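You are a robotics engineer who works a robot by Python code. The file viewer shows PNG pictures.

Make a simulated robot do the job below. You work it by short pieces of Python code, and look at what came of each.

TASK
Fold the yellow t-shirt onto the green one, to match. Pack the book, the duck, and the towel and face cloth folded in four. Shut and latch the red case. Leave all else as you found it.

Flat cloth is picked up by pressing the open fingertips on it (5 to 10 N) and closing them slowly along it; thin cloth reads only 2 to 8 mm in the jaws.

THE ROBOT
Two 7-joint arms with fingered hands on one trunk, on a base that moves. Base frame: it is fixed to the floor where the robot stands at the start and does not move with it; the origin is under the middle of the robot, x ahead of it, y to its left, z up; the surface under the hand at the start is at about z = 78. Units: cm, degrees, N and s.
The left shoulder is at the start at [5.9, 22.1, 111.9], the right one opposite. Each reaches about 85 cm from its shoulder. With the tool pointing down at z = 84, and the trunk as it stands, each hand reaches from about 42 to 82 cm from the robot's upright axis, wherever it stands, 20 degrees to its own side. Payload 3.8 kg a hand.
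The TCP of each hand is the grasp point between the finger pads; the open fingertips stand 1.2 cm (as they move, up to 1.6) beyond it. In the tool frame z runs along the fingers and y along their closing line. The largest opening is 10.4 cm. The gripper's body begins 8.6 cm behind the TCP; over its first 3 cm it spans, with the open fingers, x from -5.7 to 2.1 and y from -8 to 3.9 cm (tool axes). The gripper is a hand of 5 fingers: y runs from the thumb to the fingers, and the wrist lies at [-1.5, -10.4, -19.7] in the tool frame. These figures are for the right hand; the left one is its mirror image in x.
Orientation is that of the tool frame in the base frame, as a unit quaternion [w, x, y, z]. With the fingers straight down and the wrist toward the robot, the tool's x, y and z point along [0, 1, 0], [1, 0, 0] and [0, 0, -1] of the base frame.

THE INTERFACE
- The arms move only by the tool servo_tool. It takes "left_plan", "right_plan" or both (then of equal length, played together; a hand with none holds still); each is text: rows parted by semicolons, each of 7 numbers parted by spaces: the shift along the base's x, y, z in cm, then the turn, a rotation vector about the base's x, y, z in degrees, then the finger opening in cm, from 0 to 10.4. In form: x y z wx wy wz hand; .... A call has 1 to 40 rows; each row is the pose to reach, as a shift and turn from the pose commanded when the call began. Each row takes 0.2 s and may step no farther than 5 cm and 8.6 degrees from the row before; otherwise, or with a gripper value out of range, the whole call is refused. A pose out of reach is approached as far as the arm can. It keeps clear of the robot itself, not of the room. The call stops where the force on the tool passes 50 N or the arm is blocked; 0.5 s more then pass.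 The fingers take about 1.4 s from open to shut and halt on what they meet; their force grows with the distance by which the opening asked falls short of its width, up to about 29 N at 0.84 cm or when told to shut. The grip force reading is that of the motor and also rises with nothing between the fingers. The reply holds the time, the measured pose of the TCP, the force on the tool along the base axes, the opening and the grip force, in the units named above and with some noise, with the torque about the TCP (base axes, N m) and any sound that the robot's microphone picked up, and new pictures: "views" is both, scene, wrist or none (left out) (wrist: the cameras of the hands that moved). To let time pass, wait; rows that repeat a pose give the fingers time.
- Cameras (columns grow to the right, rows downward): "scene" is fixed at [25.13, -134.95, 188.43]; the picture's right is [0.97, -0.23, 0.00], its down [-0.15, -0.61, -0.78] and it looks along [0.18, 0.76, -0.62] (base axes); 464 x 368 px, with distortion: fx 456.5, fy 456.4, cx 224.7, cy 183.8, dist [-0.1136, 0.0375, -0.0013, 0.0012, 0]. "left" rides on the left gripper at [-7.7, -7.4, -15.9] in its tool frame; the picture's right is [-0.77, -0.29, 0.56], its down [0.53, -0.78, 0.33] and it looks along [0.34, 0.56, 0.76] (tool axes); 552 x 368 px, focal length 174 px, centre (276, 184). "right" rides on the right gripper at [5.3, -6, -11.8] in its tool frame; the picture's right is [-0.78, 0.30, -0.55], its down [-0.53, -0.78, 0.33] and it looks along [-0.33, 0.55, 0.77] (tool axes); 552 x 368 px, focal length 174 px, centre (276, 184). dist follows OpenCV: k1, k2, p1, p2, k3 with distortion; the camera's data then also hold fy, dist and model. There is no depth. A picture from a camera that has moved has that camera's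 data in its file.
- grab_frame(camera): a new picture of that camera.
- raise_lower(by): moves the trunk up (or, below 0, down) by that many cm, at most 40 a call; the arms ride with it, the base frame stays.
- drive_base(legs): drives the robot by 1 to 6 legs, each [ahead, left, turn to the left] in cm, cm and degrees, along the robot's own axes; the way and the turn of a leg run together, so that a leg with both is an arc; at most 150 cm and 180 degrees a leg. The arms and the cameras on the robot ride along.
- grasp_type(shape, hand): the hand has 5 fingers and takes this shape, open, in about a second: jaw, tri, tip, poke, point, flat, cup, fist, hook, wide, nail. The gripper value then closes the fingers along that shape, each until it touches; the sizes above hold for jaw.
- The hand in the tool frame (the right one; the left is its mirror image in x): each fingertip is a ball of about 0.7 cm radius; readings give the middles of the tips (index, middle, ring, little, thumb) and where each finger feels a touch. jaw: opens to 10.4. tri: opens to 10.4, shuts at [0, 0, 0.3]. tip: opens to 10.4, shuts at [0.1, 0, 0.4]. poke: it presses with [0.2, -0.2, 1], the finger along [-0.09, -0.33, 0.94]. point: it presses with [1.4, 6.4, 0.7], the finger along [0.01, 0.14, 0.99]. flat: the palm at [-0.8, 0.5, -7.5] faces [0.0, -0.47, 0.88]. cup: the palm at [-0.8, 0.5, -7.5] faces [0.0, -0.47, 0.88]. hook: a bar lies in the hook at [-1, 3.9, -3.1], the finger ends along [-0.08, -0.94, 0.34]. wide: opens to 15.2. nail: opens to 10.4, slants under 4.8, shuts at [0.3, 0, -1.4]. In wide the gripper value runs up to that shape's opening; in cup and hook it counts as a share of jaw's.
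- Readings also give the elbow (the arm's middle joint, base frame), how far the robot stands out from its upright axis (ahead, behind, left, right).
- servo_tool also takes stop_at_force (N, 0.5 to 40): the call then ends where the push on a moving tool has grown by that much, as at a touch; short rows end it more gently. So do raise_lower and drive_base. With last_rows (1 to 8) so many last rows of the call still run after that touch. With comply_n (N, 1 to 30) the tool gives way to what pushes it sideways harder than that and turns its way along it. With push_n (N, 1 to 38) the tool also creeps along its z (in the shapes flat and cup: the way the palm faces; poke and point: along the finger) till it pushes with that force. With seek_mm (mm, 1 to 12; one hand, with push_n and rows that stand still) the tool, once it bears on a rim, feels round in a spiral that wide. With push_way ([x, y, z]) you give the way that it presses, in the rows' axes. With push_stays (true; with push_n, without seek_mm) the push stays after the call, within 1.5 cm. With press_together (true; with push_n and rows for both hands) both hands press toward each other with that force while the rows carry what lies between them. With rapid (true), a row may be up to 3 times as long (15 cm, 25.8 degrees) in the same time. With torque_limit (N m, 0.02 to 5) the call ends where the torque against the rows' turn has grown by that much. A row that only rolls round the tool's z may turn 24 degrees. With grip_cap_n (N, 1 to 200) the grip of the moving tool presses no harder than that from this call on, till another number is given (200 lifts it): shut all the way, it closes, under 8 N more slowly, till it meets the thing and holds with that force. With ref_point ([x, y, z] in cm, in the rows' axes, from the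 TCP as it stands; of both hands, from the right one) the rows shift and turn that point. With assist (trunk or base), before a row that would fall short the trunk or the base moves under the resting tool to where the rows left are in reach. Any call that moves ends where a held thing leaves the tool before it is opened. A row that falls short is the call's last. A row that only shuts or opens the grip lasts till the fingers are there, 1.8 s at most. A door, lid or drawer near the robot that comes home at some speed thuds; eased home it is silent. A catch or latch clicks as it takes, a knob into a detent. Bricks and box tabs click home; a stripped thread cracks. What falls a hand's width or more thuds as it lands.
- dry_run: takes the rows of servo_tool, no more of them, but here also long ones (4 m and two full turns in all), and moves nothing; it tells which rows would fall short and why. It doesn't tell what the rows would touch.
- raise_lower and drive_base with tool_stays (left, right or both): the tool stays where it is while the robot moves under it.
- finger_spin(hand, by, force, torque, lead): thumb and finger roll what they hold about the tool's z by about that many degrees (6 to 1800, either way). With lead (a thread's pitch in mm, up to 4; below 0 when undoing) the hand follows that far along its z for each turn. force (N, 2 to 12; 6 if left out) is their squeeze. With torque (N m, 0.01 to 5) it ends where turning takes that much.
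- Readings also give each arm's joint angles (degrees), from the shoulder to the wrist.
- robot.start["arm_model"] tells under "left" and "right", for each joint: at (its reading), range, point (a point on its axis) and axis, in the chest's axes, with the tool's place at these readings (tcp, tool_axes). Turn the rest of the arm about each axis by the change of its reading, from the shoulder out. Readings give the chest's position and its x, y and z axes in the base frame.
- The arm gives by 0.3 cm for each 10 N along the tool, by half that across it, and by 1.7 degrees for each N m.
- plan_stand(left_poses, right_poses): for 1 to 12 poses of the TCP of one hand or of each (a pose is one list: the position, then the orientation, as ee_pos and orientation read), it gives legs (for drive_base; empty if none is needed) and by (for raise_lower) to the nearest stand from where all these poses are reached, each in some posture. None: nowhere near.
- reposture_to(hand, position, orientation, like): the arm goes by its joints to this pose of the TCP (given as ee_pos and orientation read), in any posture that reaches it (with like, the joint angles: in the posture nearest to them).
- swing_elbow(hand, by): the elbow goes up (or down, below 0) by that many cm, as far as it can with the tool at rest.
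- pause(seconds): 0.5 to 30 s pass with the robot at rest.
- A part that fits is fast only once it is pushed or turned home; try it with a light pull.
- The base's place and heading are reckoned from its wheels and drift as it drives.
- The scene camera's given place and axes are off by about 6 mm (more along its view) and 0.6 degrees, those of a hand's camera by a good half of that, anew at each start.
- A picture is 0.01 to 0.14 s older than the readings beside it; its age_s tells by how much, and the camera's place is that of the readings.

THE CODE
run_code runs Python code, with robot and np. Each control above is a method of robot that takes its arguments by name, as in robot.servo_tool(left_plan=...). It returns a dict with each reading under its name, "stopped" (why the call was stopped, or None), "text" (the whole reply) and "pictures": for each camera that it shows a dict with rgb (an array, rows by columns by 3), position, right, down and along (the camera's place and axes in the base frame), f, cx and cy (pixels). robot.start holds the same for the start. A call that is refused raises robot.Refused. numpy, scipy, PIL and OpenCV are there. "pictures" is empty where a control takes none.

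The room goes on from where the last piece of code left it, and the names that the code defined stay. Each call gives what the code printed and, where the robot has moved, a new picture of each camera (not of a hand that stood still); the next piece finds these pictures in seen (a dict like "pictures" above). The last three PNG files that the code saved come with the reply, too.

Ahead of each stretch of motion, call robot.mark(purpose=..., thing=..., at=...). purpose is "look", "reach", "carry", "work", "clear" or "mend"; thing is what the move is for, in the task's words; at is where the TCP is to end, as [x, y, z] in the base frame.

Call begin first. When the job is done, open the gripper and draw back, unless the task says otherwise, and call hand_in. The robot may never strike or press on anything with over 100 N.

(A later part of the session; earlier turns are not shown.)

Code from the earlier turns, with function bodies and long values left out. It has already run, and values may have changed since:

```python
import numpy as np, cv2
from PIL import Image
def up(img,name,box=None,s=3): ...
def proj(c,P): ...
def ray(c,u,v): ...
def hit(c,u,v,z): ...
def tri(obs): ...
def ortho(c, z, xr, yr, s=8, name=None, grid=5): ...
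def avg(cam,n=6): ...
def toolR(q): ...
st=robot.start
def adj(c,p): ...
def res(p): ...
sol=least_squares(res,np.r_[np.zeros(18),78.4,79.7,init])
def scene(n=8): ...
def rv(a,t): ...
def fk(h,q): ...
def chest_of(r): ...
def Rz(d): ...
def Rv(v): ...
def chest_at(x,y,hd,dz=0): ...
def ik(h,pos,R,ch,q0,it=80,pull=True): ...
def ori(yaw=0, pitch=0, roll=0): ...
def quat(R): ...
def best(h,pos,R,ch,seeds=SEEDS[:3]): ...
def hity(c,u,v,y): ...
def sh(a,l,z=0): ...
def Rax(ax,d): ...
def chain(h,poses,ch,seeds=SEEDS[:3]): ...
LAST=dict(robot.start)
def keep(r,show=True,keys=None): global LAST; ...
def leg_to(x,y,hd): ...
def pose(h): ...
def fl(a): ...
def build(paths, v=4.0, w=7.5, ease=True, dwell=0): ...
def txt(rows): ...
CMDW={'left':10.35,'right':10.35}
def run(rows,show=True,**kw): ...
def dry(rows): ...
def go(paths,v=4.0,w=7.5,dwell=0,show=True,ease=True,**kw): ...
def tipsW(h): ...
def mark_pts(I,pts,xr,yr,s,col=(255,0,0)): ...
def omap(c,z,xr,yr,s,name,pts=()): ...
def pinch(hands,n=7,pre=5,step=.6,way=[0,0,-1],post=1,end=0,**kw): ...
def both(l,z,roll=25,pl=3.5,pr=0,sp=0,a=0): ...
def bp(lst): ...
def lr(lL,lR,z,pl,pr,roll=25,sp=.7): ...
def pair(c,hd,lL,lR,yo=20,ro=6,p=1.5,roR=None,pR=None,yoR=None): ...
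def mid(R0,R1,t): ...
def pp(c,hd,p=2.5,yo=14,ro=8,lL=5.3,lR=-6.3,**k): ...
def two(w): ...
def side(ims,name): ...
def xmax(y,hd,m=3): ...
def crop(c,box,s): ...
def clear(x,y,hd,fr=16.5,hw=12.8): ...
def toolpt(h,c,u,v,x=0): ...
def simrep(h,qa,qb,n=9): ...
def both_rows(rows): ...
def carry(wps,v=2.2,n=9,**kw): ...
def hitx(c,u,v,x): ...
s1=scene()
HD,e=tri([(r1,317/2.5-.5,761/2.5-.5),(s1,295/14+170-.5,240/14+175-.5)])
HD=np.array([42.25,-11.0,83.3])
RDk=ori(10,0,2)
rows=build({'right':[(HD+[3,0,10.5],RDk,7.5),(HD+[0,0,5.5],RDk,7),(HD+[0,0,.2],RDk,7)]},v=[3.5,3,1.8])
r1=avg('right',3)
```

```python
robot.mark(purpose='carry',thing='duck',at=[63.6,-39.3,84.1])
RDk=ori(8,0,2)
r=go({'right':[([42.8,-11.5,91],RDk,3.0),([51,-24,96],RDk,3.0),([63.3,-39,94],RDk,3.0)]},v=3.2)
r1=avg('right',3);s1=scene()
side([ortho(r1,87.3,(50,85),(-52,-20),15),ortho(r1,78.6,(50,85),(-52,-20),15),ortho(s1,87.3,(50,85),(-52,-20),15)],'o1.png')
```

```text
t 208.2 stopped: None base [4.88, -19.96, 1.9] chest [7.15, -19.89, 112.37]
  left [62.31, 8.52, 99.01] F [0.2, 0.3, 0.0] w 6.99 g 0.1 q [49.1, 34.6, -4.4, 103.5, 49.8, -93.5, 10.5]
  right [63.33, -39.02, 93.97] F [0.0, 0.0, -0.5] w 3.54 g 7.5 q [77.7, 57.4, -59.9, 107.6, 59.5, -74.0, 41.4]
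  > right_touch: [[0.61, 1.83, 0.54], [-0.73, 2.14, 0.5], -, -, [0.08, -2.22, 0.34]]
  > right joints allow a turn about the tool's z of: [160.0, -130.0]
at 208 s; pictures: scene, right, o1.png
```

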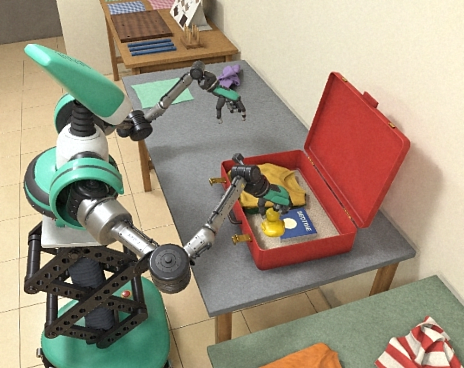

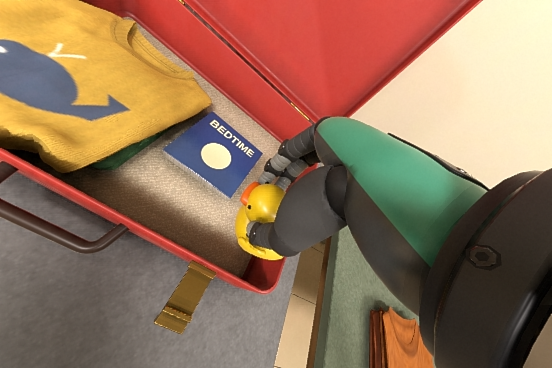

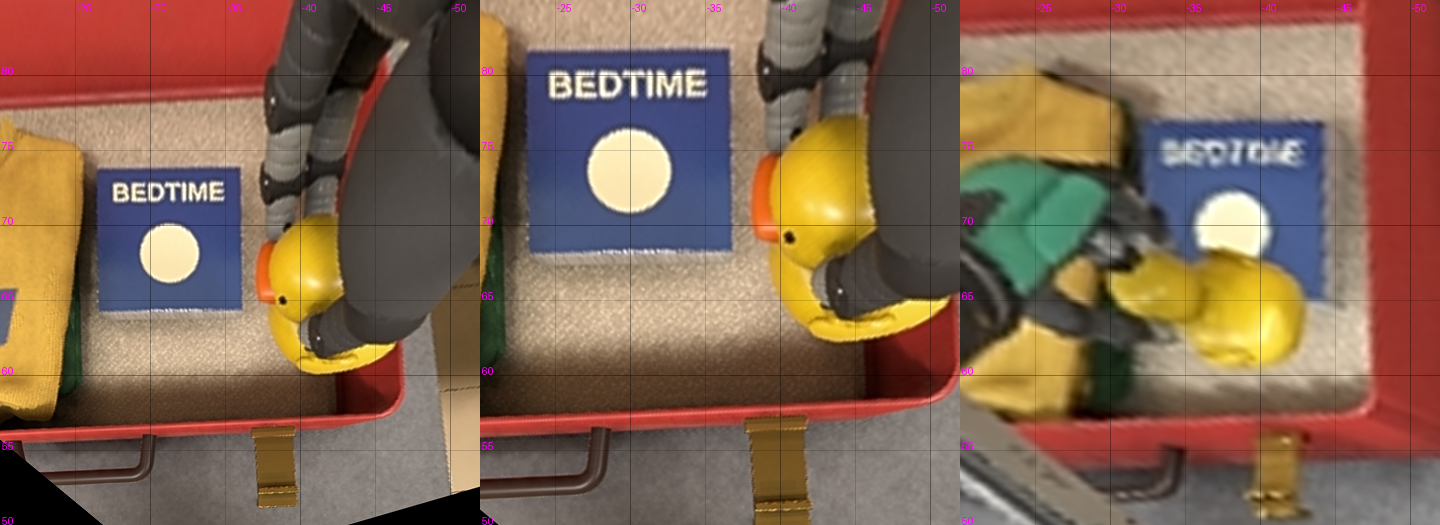

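```python
go({'right':[([63.2,-39.4,85.4],RDk,3.0)]},v=2.5,show=False)
r=go({'right':[([63.2,-39.4,83.7],RDk,3.0)]},v=.5,stop_at_force=2.5,ease=False)
p,R=pose('right')
robot.mark(purpose='clear',thing='duck',at=[58,-32,97])
go({'right':[(p,R,5.6)]},ease=False,show=False,grip_cap_n=200)
r=go({'right':[(p+[.2,0,5],R,5.9),(p+[-1,3,11],R,6.5),([57,-30,98],ori(10,0,5),7)]},v=[1.8,3.5,3.5])
s1=scene();up(s1['rgb'],'a.png',(150,120,380,280),5)
```

```text
t 211.2 stopped: stopped in row 4 (right hand): the force on the tool changed by as much as was asked; the commanded pose now lies on the row's line, as far along as the tool got base [4.88, -19.96, 1.9] chest [7.16, -19.9, 112.31]
  left [62.3, 8.52, 99.0] F [0.4, 0.4, 0.1] w 6.99 g 0.0 q [49.2, 34.6, -4.4, 103.5, 49.8, -93.5, 10.5]
  right [63.21, -39.32, 83.97] F [0.2, 0.0, -0.1] w 3.66 g 9.0 q [68.7, 58.2, -65.5, 106.3, 50.3, -62.1, 44.1]
  > right_touch: [[0.54, 1.95, 0.53], [-0.8, 2.12, 0.39], -, -, [0.01, -2.24, 0.38]]
  > right joints allow a turn about the tool's z of: [150.0, -150.0]
  > stopped in row 4 (right hand): the force on the tool changed by as much as was asked; the commanded pose now lies on the row's line, as far along as the tool got
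t 215.4 stopped: None base [4.88, -19.96, 1.9] chest [7.15, -19.91, 112.31]
  left [62.3, 8.52, 99.01] F [0.3, 0.3, -0.2] w 6.99 g 0.1 q [49.2, 34.6, -4.4, 103.5, 49.8, -93.5, 10.5]
  right [56.88, -30.05, 97.98] F [0.3, -0.1, 0.1] w 7.04 g 0.0 q [81.4, 51.2, -59.0, 119.6, 59.7, -84.2, 55.2]
  > right joints allow a turn about the tool's z of: [150.0, -200.0]
at 215 s; pictures: scene, right, a.png
```

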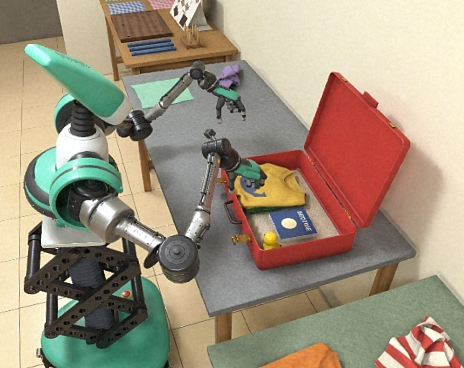

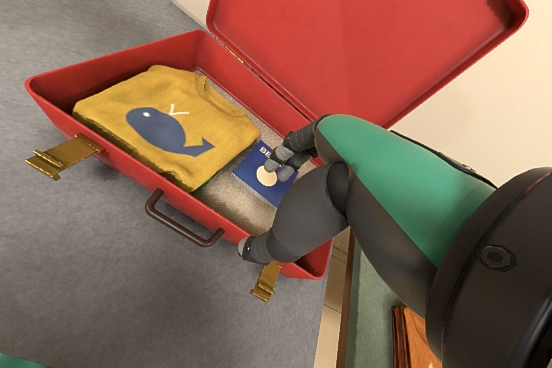

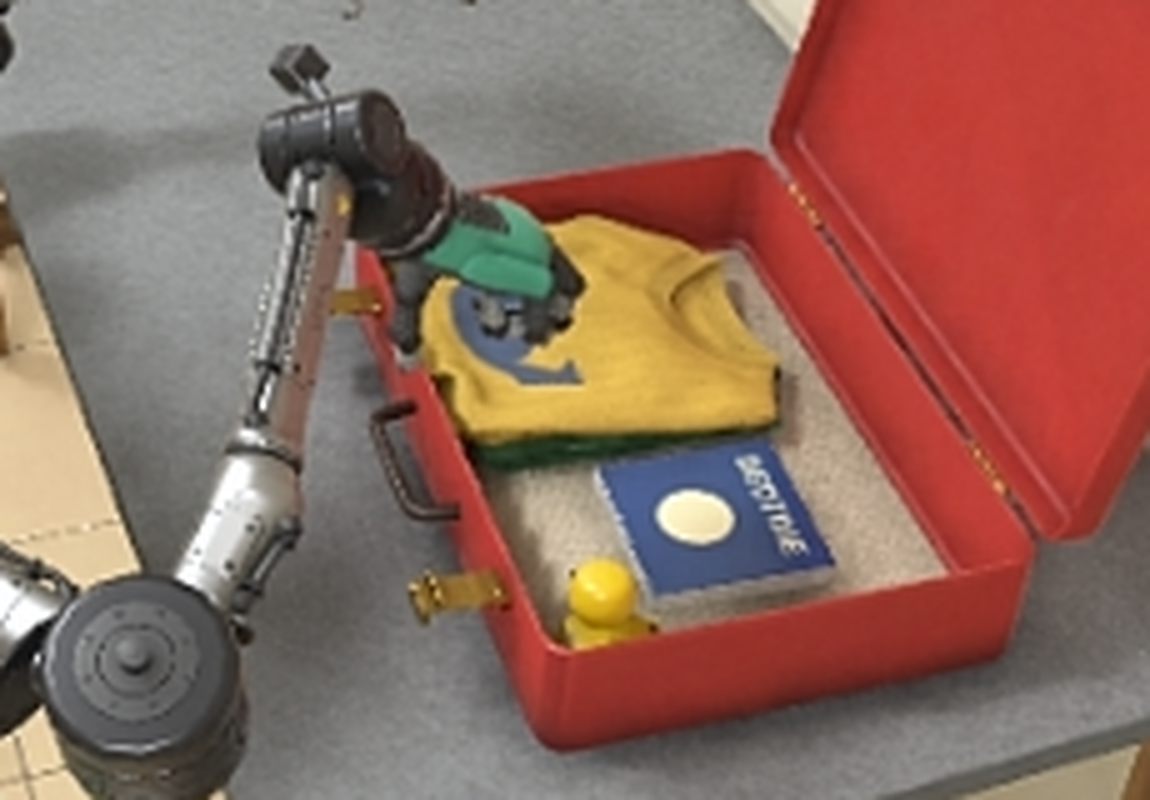

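```python
robot.mark(purpose='reach',thing='towel',at=[62,80,99])
r=keep(robot.drive_base(legs=[leg_to(7.5,47,5.7)]))
keep(robot.grasp_type(shape='jaw',hand='left'),False);keep(robot.grasp_type(shape='jaw',hand='right'),False);CMDW={'left':10.35,'right':10.35}
l1=avg('left',4);r1=avg('right',4);s1=scene(16)
up(l1['rgb'],'a.png',s=2.5);up(r1['rgb'],'b.png',s=2.5);up(s1['rgb'],'c.png',(200,50,260,105),16)
```

```text
t 219.6 stopped: None base [7.76, 47.75, 5.7] chest [9.66, 48.02, 112.32]
  left [62.79, 79.98, 98.98] F [0.4, 0.3, 0.0] w 6.99 g 0.0 q [49.2, 34.6, -4.4, 103.5, 49.8, -93.5, 10.5]
  right [60.0, 41.19, 97.97] F [0.5, 0.4, -0.2] w 7.04 g 0.1 q [81.4, 51.1, -59.0, 119.4, 59.8, -84.2, 55.2]
at 222 s; pictures: scene, right, left, a.png, b.png, c.png
```

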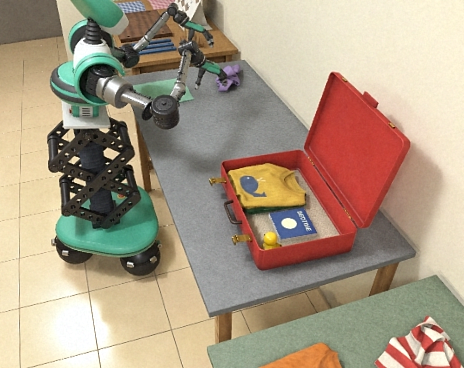

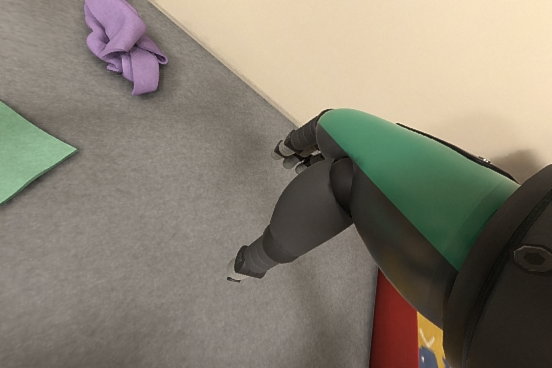

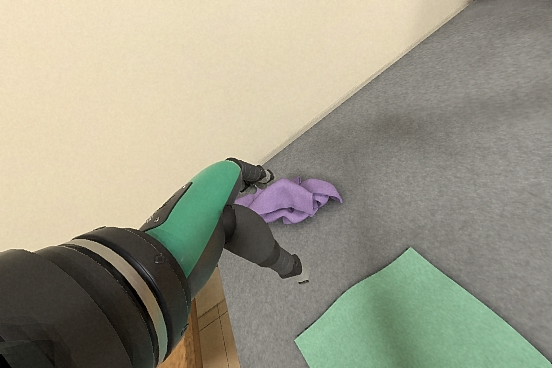

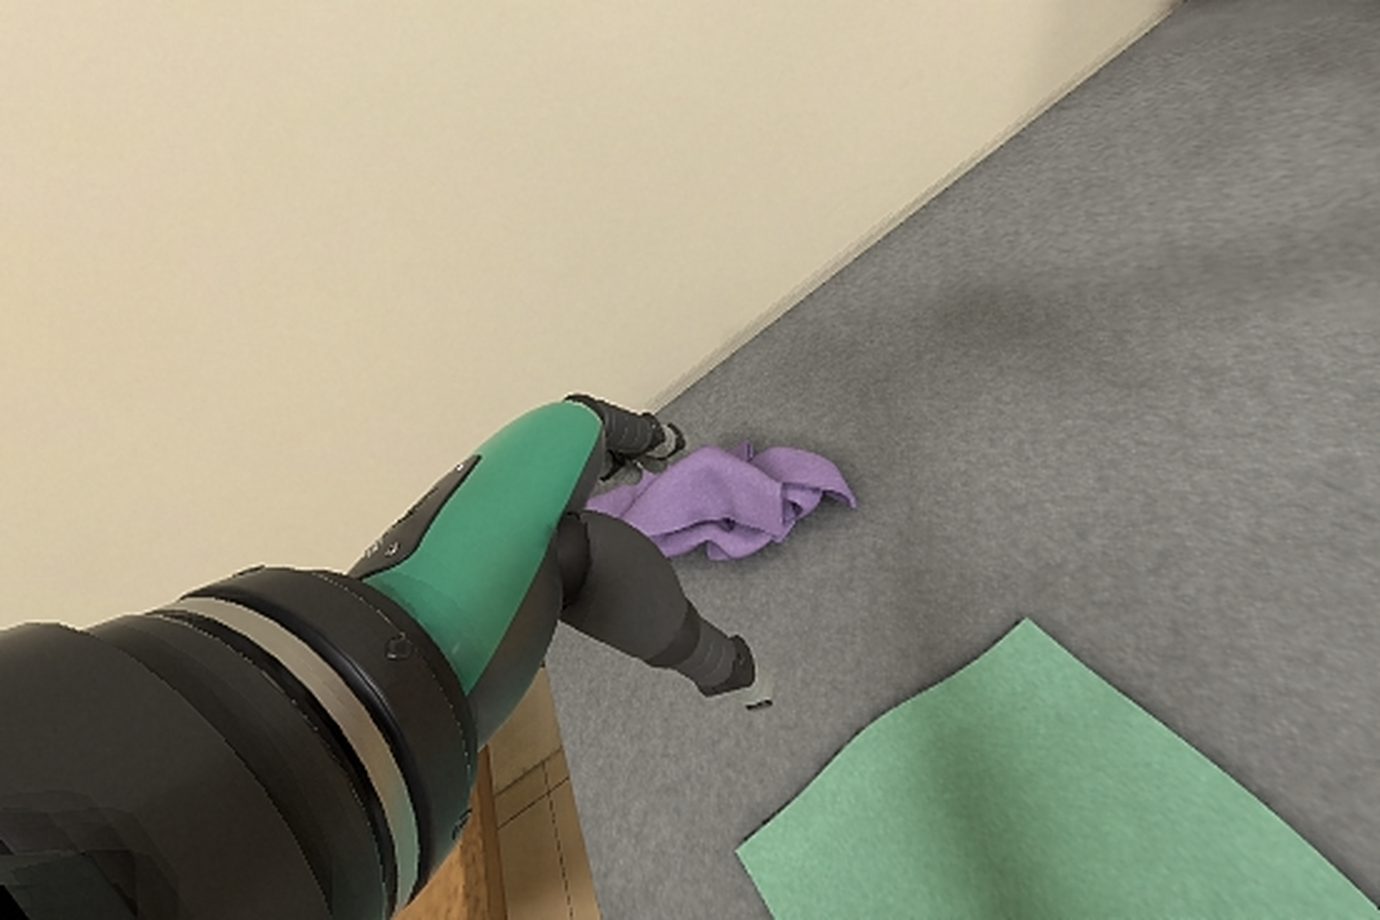

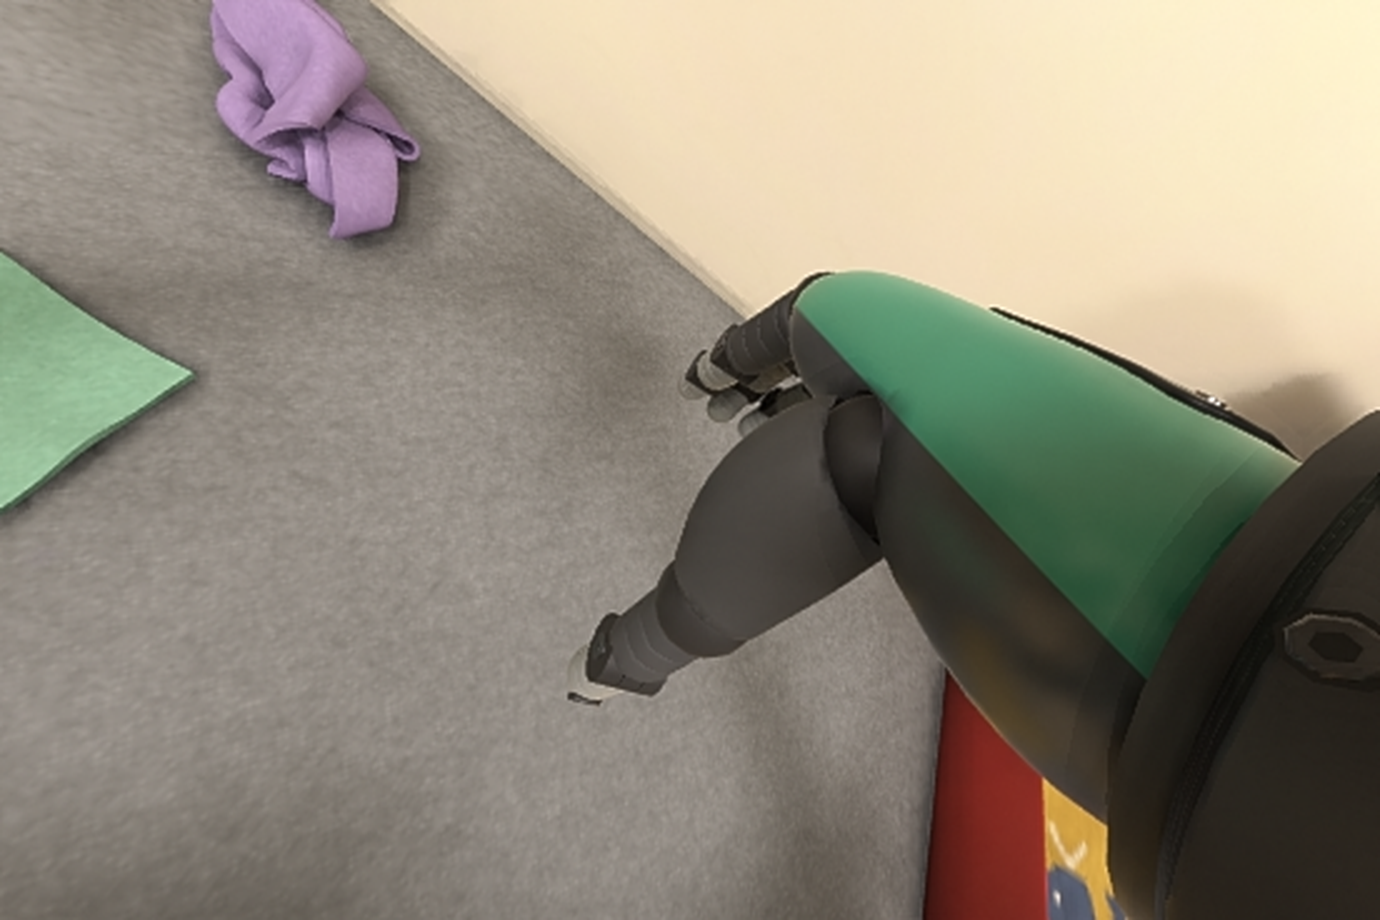

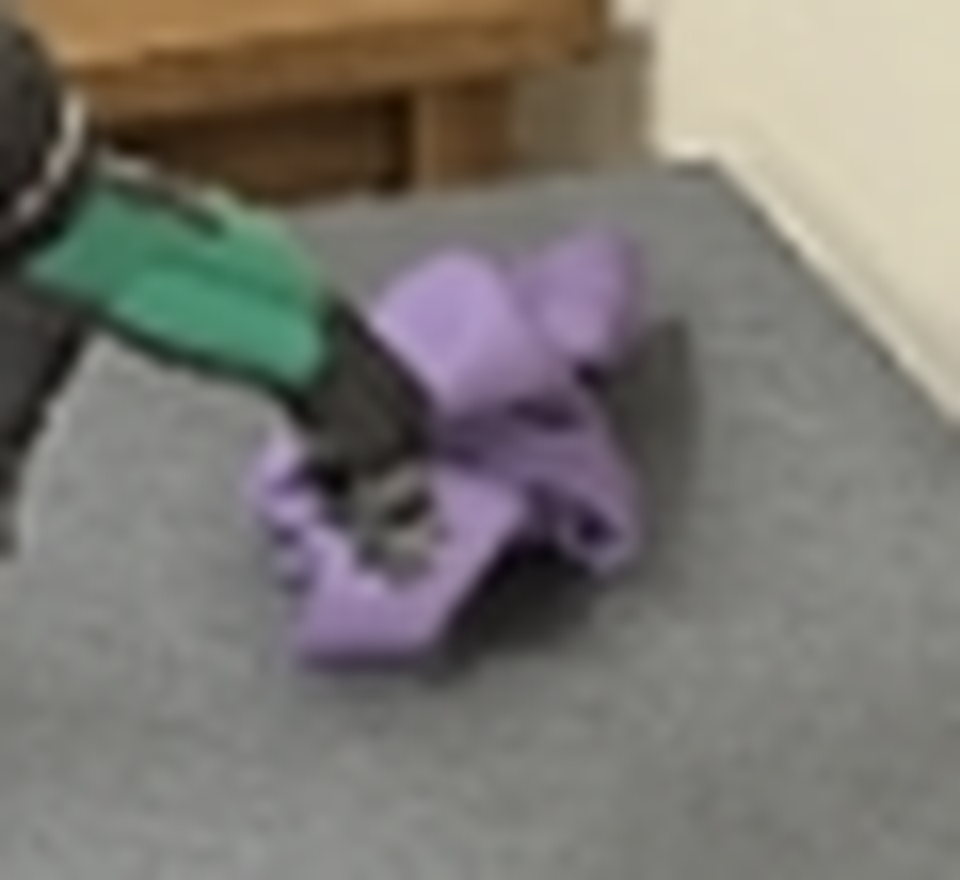

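```python
def virt(c,T,half=14,n=690,upv=(0,0,1)):
    p=np.array(c['position']);a=np.array(T,float)-p;d=np.linalg.norm(a);a/=d
    rt=np.cross(a,upv);rt/=np.linalg.norm(rt);dn=np.cross(a,rt);f=n/2*d/half
    uu,vv=np.meshgrid(np.arange(n)-n/2,np.arange(n)-n/2)
    P=p+10*(a+uu[...,None]/f*rt+vv[...,None]/f*dn);uv=proj(c,P).astype(np.float32)
    return dict(position=p,along=a,right=rt,down=dn,f=f,cx=n/2,cy=n/2,rgb=cv2.remap(c['rgb'],uv[...,0],uv[...,1],cv2.INTER_LANCZOS4))
def gam(a,g=1.6):
    a=a.astype(float);m=a.mean((0,1));return np.clip((a-m)*g+m,0,255).astype(np.uint8)
def show(vs,name,g=1.3): side([Image.fromarray(gam(v['rgb'],g)) for v in vs],name)
l1=avg('left',8);r1=avg('right',8)
vl=virt(l1,[76,79,81]);vr=virt(r1,[76,79,81]);show([vl,vr],'a.png')
side([ortho(c,80,(62,95),(62,98),19) for c in (l1,r1)],'o1.png')
```

```text
at 225 s; pictures: a.png, o1.png
```

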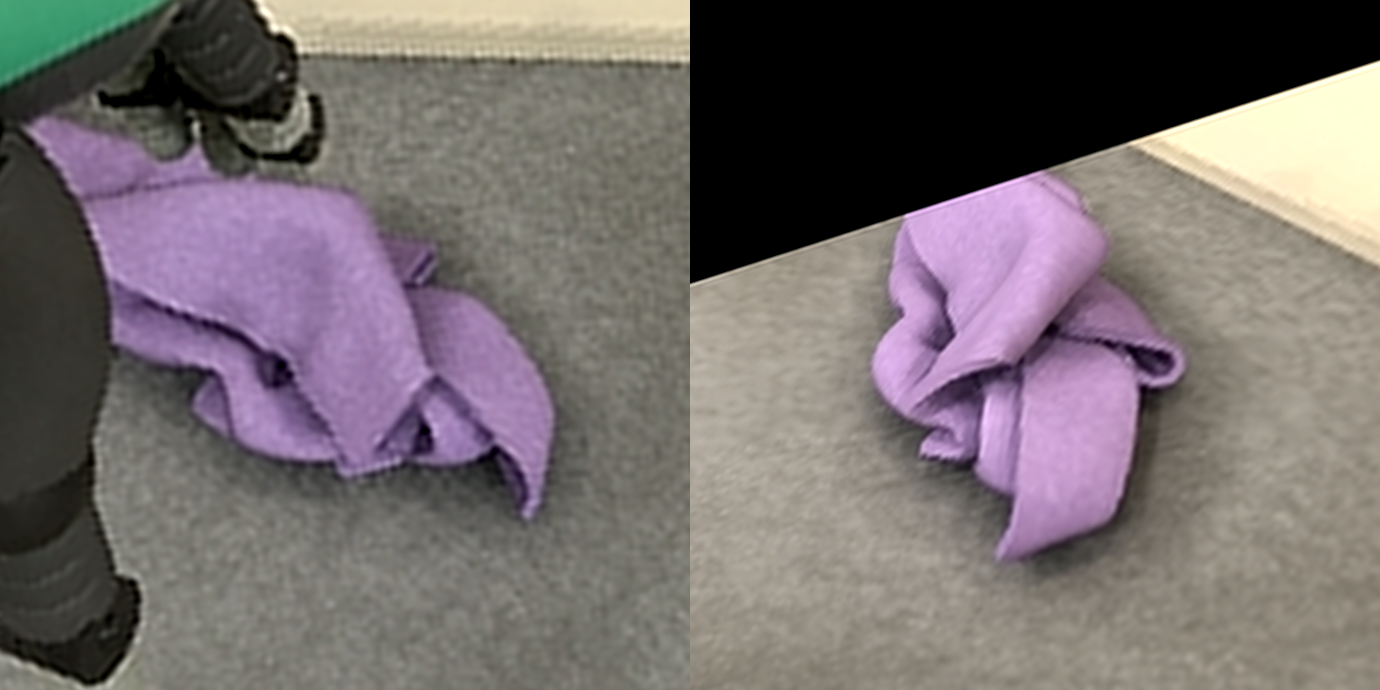

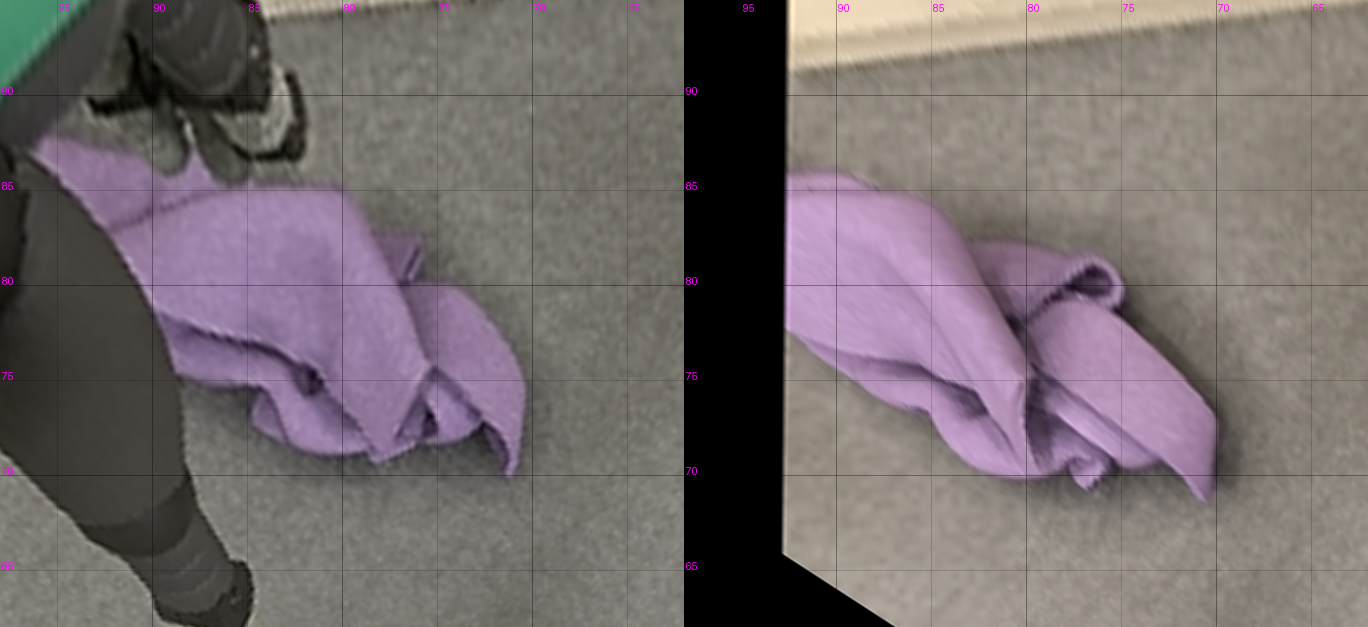

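```python
for n,a,b in [('A',(350,474),(912-690,412)),('Aedge',(430,378),(1008-690,362)),('B',(529,518),(1002-690,558)),('loop',(432,250),(1175-690,350)),('Bedge',(487,440),(1013-690,485))]:
    P,e=tri([(vl,*a),(vr,*b)]);print(n,np.round(P,1),np.round(e,2))
P,e=tri([(l1,1026/2.5-.5,618/2.5-.5),(r1,193/2.5-.5,374/2.5-.5)]);print('mint corner',P,e)
```

```text
A [69.9 78.  81.2] [0.27 0.27]
Aedge [72.7 75.5 84. ] [0.34 0.34]
B [69.6 71.1 79.5] [0.5 0.5]
loop [81.2 76.  80.7] [0.35 0.35]
Bedge [71.7 73.1 80.8] [0.82 0.82]
mint corner [56.84530604 66.47872728 78.54606747] [0.6646970479201724, 0.6646970479201734]
at 225 s; pictures: none, as the robot has not moved
```

```python
R0l=toolR(st['left_orientation']);R0r=toolR(st['right_orientation'])
HC={'left':(R0l.T@sol.x[6:9],R0l.T@sol.x[9:12]),'right':(R0r.T@sol.x[12:15],R0r.T@sol.x[15:18])}
def hc(h,n=4):
    c=avg(h,n);R=pose(h)[1];return adj(c,np.r_[R@HC[h][0],R@HC[h][1]])
robot.mark(purpose='reach',thing='towel',at=[71,72,80])
keep(robot.grasp_type(shape='tri',hand='left'),False);CMDW['left']=10.35
r=go({'left':[([69.5,73.5,87.5],ori(-20,0,0),5)]},v=3,dwell=1)
l1=hc('left',6);r1=hc('right',6)
vl=virt(l1,[72,74.5,81],8);vr=virt(r1,[72,74.5,81],8);show([vl,vr],'a.png')
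```

```text
t 228.1 stopped: None base [7.76, 47.73, 5.7] chest [9.64, 47.9, 112.3]
  left [69.47, 73.46, 87.47] F [0.2, 0.4, 0.0] w 5.15 g 0.0 q [53.3, 25.9, -21.9, 85.5, 41.9, -80.6, -5.3]
  right [59.97, 41.11, 97.97] F [0.2, -0.1, -0.2] w 9.52 g 0.0 q [81.4, 51.1, -59.0, 119.4, 59.8, -84.3, 55.1]
  > left joints allow a turn about the tool's z of: [70.0, -130.0]
at 229 s; pictures: scene, left, a.png
```

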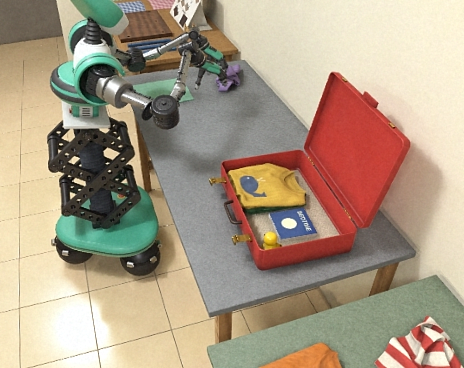

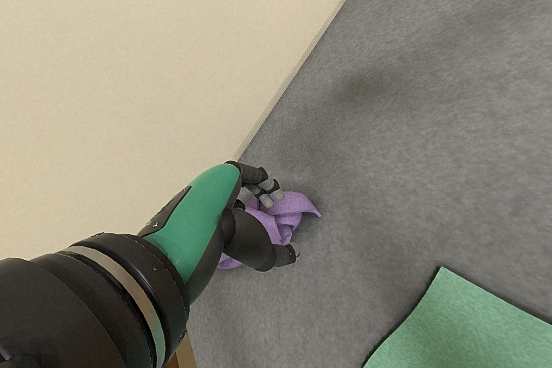

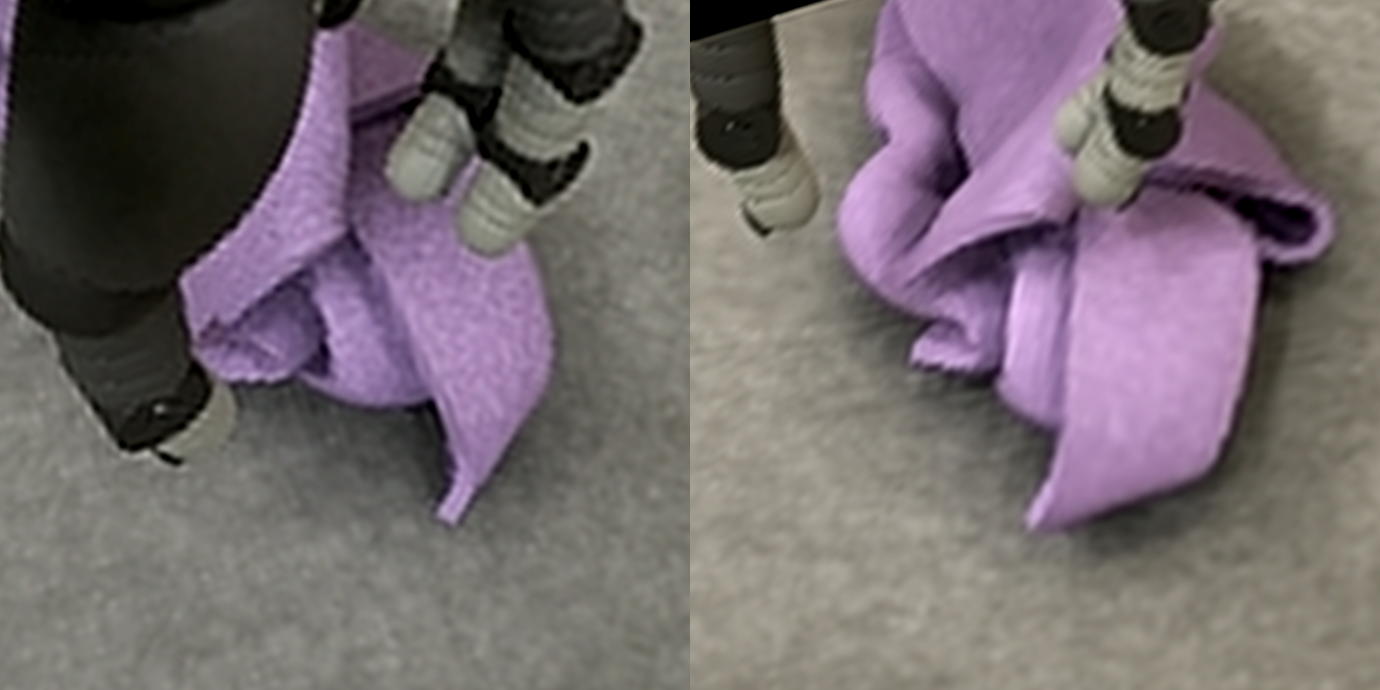

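```python
def curve3(va,pa,vb,pb):
    # for each point of polyline pa in view va, the best matching point on polyline pb in view vb
    pb=np.array(pb,float);B=np.vstack([np.linspace(pb[i],pb[i+1],40) for i in range(len(pb)-1)]);out=[]
    for a in pa:
        c=[tri([(va,*a),(vb,*b)]) for b in B];k=int(np.argmin([x[1][0] for x in c]));out.append(np.r_[c[k][0],c[k][1][0]])
    return np.round(out,1)
print(tri([(vl,450,522),(vr,345,527)]))
print(curve3(vl,[(450,470),(432,400),(400,320),(355,235)],vr,[(345,527),(368,460),(378,350),(390,220)]))
print(curve3(vl,[(480,478),(520,420),(553,350),(540,270)],vr,[(345,527),(440,497),(525,465),(555,350),(568,240)]))
print('bulge',tri([(vl,385,405),(vr,340,420)]))
T=tipsW('left');print(np.round(T[[0,1,4]],1),np.round(proj(vl,T[[0,1,4]])),np.round(proj(vr,T[[0,1,4]])+[690,0]))
```

```text
(array([69.57421635, 70.69870777, 79.60418036]), [0.044901798580383935, 0.0449017985803637])
[[70.3 71.1 80.7  0. ]
 [71.1 72.  81.8  0. ]
 [72.1 73.2 82.7  0. ]
 [73.5 75.  83.1  0. ]]
[[71.  70.5 79.5  0. ]
 [72.7 70.2 79.6  0. ]
 [74.2 70.2 80.6  0. ]
 [75.5 71.1 81.7  0. ]]
bulge (array([71.1657502 , 73.15615793, 80.2308695 ]), [0.181603651744253, 0.18160365174425216])
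[[72.2 71.5 87.1]
 [72.8 73.2 87.1]
 [66.2 74.6 87.1]] [[498. 225.]
 [425. 169.]
 [184. 414.]] [[1123.  194.]
 [1100.  144.]
 [ 792.  210.]]
at 229 s; pictures: none, as the robot has not moved
```

```python
RB=Rax([0,-1,0],42)@ori(-92,0)
rows=build({'left':[([65.5,71.5,85],mid(pose('left')[1],RB,.75),2.6),([67.5,70.5,81.3],RB,2.3),([71.5,70.4,80.5],RB,2.3)]},v=[3,2,1.1]);dry(rows)
robot.mark(purpose='reach',thing='towel',at=[71.5,70.4,80.5])
r=run(rows)
l1=hc('left',4);r1=hc('right',4)
vl=virt(l1,[71.5,71,80.5],7);vr=virt(r1,[71.5,71,80.5],7);show([vl,vr],'a.png')
```

```text
dry 16 rows: every row is in reach
left fingertips at the last pose, as now bent (base frame): [[71.0, 67.3, 79.6], [72.4, 67.3, 80.8], [69.7, 71.1, 86.3], [70.2, 71.1, 87.5], [71.8, 73.9, 80.4]]
t 234.3 stopped: None base [7.76, 47.73, 5.7] chest [9.65, 47.9, 112.3]
  left [71.56, 70.45, 80.56] F [-0.4, 1.9, -1.1] w 2.46 g 0.1 q [46.8, 30.3, -27.9, 78.6, 74.0, -60.0, -100.5]
  right [59.98, 41.1, 97.96] F [0.5, 0.0, -0.2] w 9.52 g 0.0 q [81.4, 51.1, -59.0, 119.4, 59.8, -84.3, 55.2]
  > left joints allow a turn about the tool's z of: [180.0, -90.0]
at 235 s; pictures: scene, left, a.png
```

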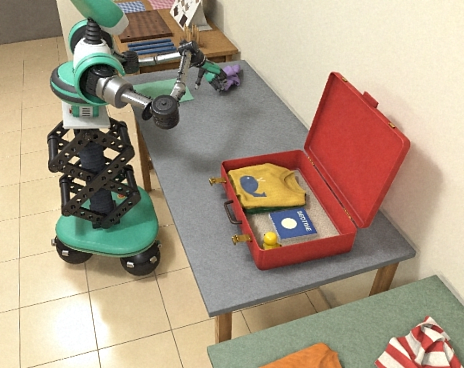

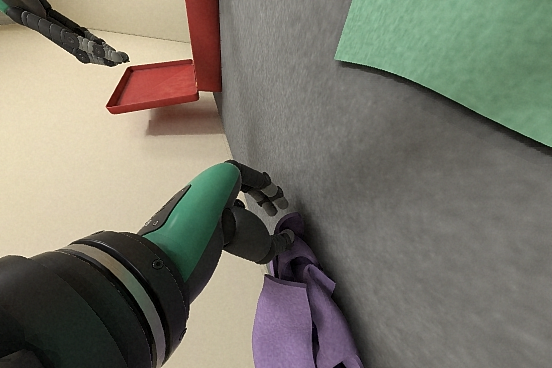

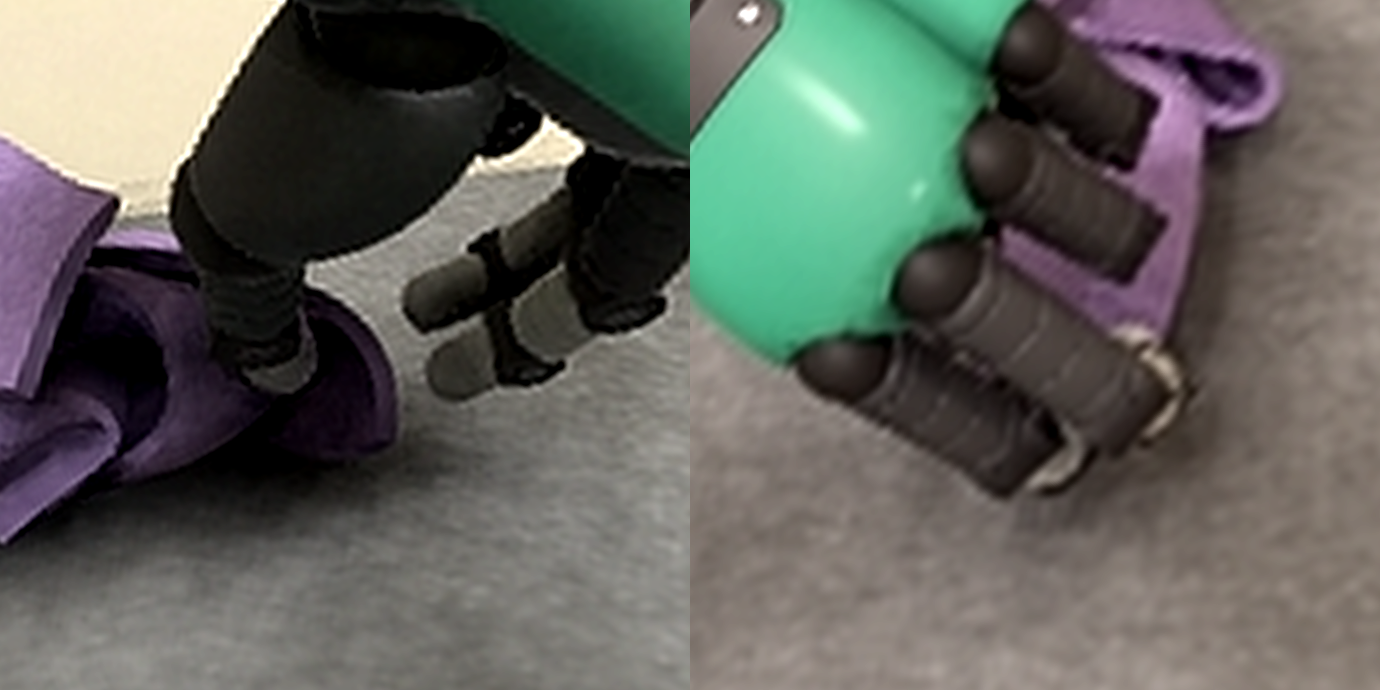

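```python
r=go({'left':[([71.8,70.5,80.1],RB,2.3),([71.8,70.5,80.1],RB,0)]},v=1,dwell=1,ease=False)
l1=hc('left',4);vl=virt(l1,[71.5,71,80.5],7);show([vl],'a.png')
```

```text
t 238.6 stopped: None base [7.76, 47.73, 5.7] chest [9.65, 47.9, 112.3]
  left [71.78, 70.51, 80.11] F [-0.4, 2.1, -1.0] w 0.6 g 28.5 q [46.9, 29.9, -28.0, 77.5, 74.2, -59.7, -101.4]
  right [59.98, 41.1, 97.96] F [0.4, 0.0, -0.4] w 9.52 g 0.0 q [81.4, 51.1, -59.0, 119.4, 59.8, -84.3, 55.1]
  > left_mean force: [-0.37, 2.0, -1.01]
  > right_mean force: [0.37, 0.01, -0.46]
  > left joints allow a turn about the tool's z of: [180.0, -90.0]
at 239 s; pictures: scene, left, a.png
```

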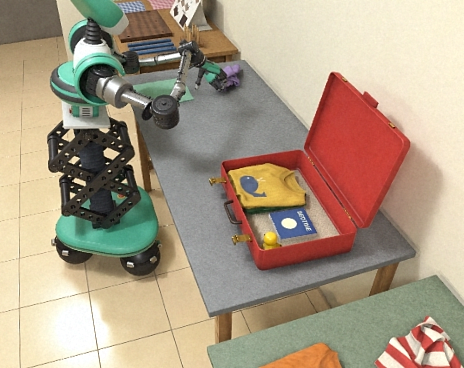

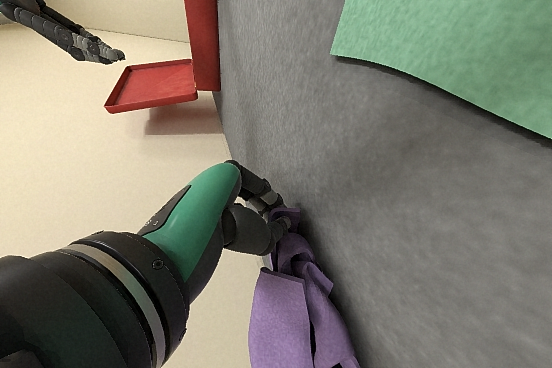

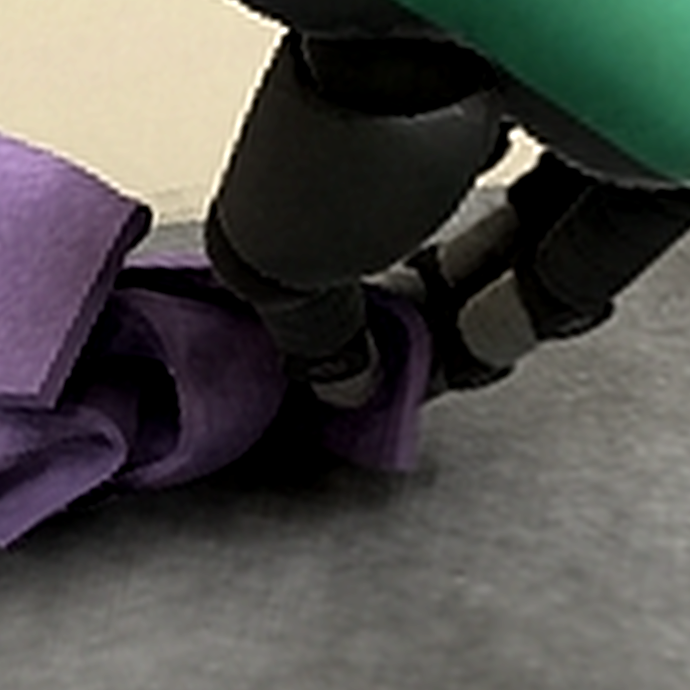

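```python
def frame(z,yhint):
    z=np.array(z,float);z/=np.linalg.norm(z);y=np.array(yhint,float);y-=z*(y@z);y/=np.linalg.norm(y);return np.c_[np.cross(y,z),y,z]
RT=ori(-35,25,-10)
RRv=frame([.55,.7,-.45],[.8,-.6,0]);print(np.round(RRv,2))
Rr=pose('right')[1]
paths={'left':[([73,71,96],mid(RB,RT,.35),0),([70,66,118],mid(RB,RT,.75),0),([62,54,135],RT,0)],
       'right':[([58,38,99],mid(Rr,RRv,.3),8),([54,33,102],mid(Rr,RRv,.7),6),([52,30,104],RRv,5)]}
rows=build(paths,v=3);dry(rows)
q=np.array(LAST['right_joint angles']);ch=chest_of(LAST)
for a in paths['right']:
    q,e,mg,P=ik('right',a[0],a[1],ch,q,25,pull=False);print(np.round(q),round(e,1),np.round(P[3]),np.round(P[5]))
q=np.array(LAST['left_joint angles'])
for a in paths['left']:
    q,e,mg,P=ik('left',a[0],a[1],ch,q,25,pull=False);print(np.round(q),round(e,1),np.round(P[3]),np.round(P[5]))
```

```text
[[ 0.27  0.79  0.55]
 [ 0.36 -0.61  0.7 ]
 [ 0.89  0.01 -0.45]]
dry 22 rows: right hand would fall short: row 11, 12, 13, 14, 15, 16, 17, 18, 19, 20, 21, 22 (row 11: joint 4 at its end (1 is at the shoulder); short by 0.4 cm and 2.0 degrees; the last pose is in reach with the trunk moved by 15.0 cm; with assist the robot looks for a place from which the rows are in reach)
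left fingertips at the last pose, as now bent (base frame): [[62.3, 52.8, 135.1], [62.5, 54.9, 134.8], [61.6, 58.7, 140.2], [62.1, 59.8, 140.4], [61.3, 53.9, 134.8]]
right fingertips at the last pose, as now bent (base frame): [[57.0, 26.7, 104.5], [56.5, 26.1, 102.9], [56.1, 25.3, 101.6], [54.2, 23.6, 101.1], [47.3, 33.7, 103.9]]
[ 71.  68. -51. 133.  57. -71.  76.] 0.0 [ 31.   1. 107.] [ 46.  29. 116.]
[ 61. 103. -47. 143.  46. -44. 119.] 7.9 [ 17.  -3. 116.] [ 40.  20. 114.]
[ 74. 133. -65. 143.  25. -29. 157.] 24.1 [  3.   2. 121.] [ 34.   9. 115.]
[ 62.  30. -23.  78.  76. -72. -69.] 0.0 [32. 86. 98.] [ 62.  83. 111.]
[ 86.  24. -22.  76.  73. -85. -24.] 0.0 [ 37.  84. 108.] [ 59.  79. 132.]
[109.  11. -26.  73.  67. -93.  13.] 0.0 [ 39.  78. 119.] [ 50.  68. 148.]
at 241 s; pictures: scene, left
```

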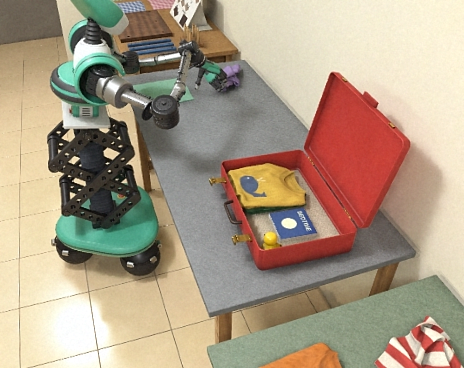

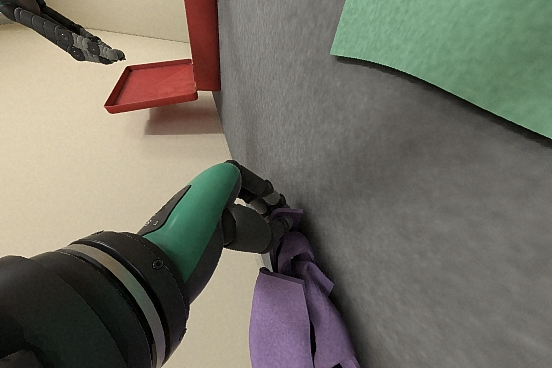

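```python
RRv=ori(5,0,72)
paths['right']=[([60,38,99],mid(Rr,RRv,.3),8),([60,35,102],mid(Rr,RRv,.7),6),([60,33,104],RRv,5)]
rows=build(paths,v=3);rr=dry(rows)
if 'every row' in rr['text']:
    robot.mark(purpose='work',thing='towel',at=[62,54,135])
    r=run(rows)
    s1=scene();r1=hc('right');l1=hc('left')
    show([virt(s1,[62,54,108],35,690),virt(r1,[62,54,103],28,690)],'a.png')
```

```text
dry 22 rows: every row is in reach
left fingertips at the last pose, as now bent (base frame): [[62.3, 52.8, 135.1], [62.5, 54.9, 134.8], [61.6, 58.7, 140.2], [62.1, 59.8, 140.4], [61.3, 53.9, 134.8]]
right fingertips at the last pose, as now bent (base frame): [[65.9, 33.9, 104.5], [65.9, 33.4, 102.9], [66.1, 32.7, 101.4], [65.9, 30.3, 100.5], [54.0, 32.5, 104.0]]
t 247.7 stopped: None base [7.76, 47.73, 5.7] chest [9.64, 47.93, 112.2]
  left [61.96, 53.98, 134.97] F [0.3, 1.2, -0.9] w 0.0 g 29.2 q [109.3, 12.6, -27.6, 73.6, 68.7, -91.2, 13.6]
  right [60.03, 32.94, 104.01] F [0.6, -0.3, -0.3] w 5.04 g 0.0 q [43.9, 88.3, -37.9, 115.9, 150.3, -25.8, 11.9]
  > left joints allow a turn about the tool's z of: [60.0, -100.0]
  > right joints allow a turn about the tool's z of: [0.0, 0.0]
at 248 s; pictures: scene, right, left, a.png
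```

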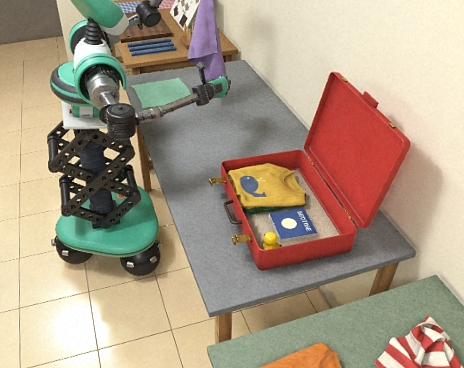

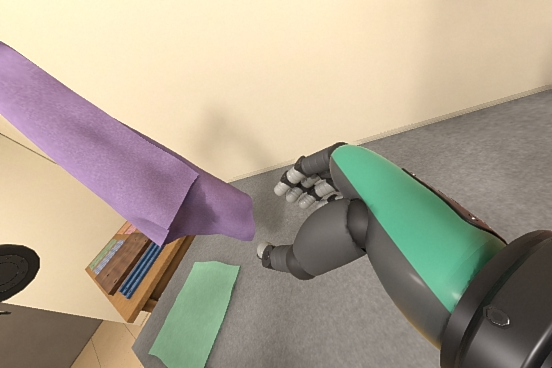

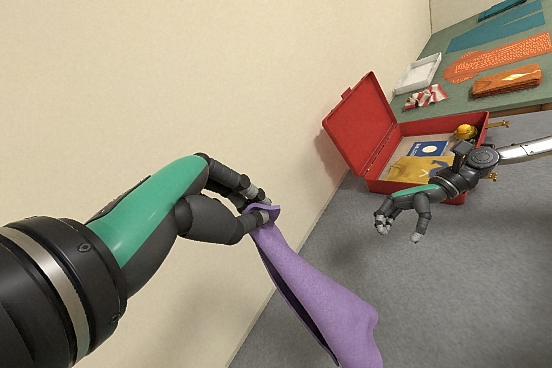

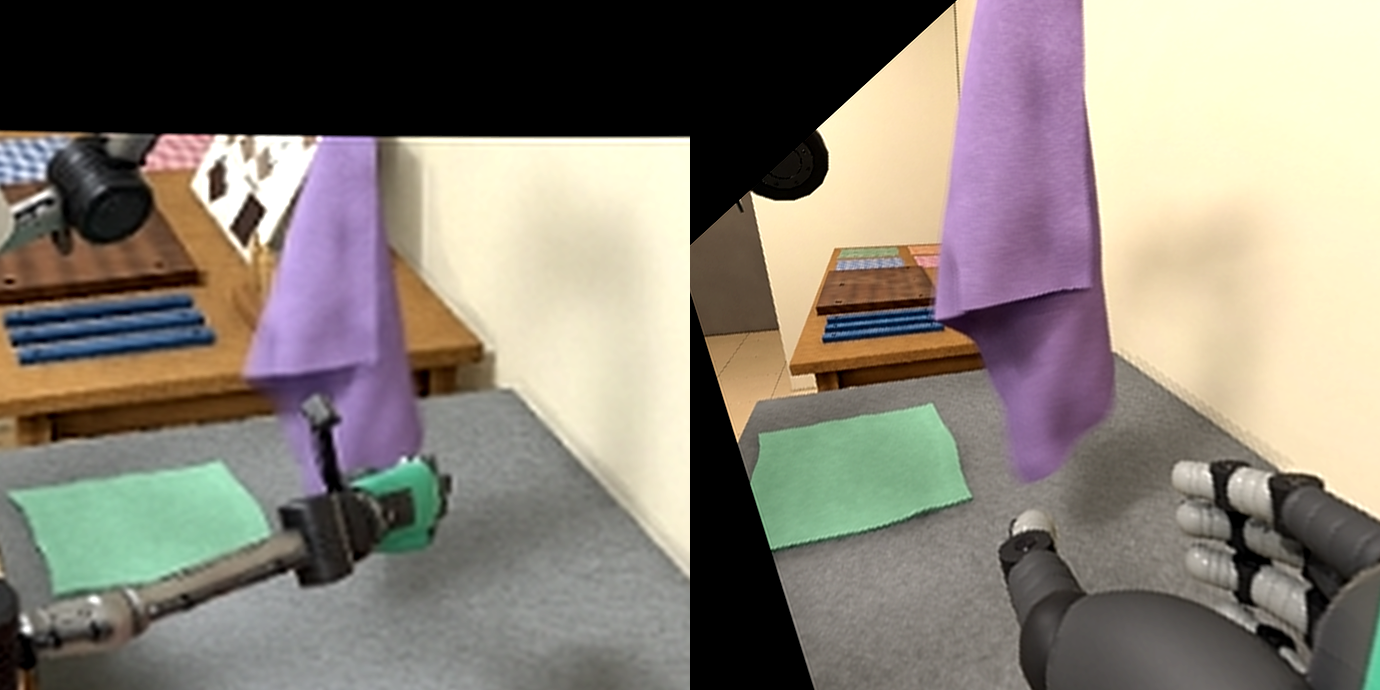

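```python
keep(robot.pause(seconds=2),False)
s1=scene(10);r1=hc('right');l1=hc('left')
vs=virt(s1,[62,54,103],22,690);vr=virt(r1,[62,54,103],22,690);show([vs,vr],'a.png');up(l1['rgb'],'b.png',(200,160,420,368),4)
```

```text
at 253 s; pictures: scene, a.png, b.png
```

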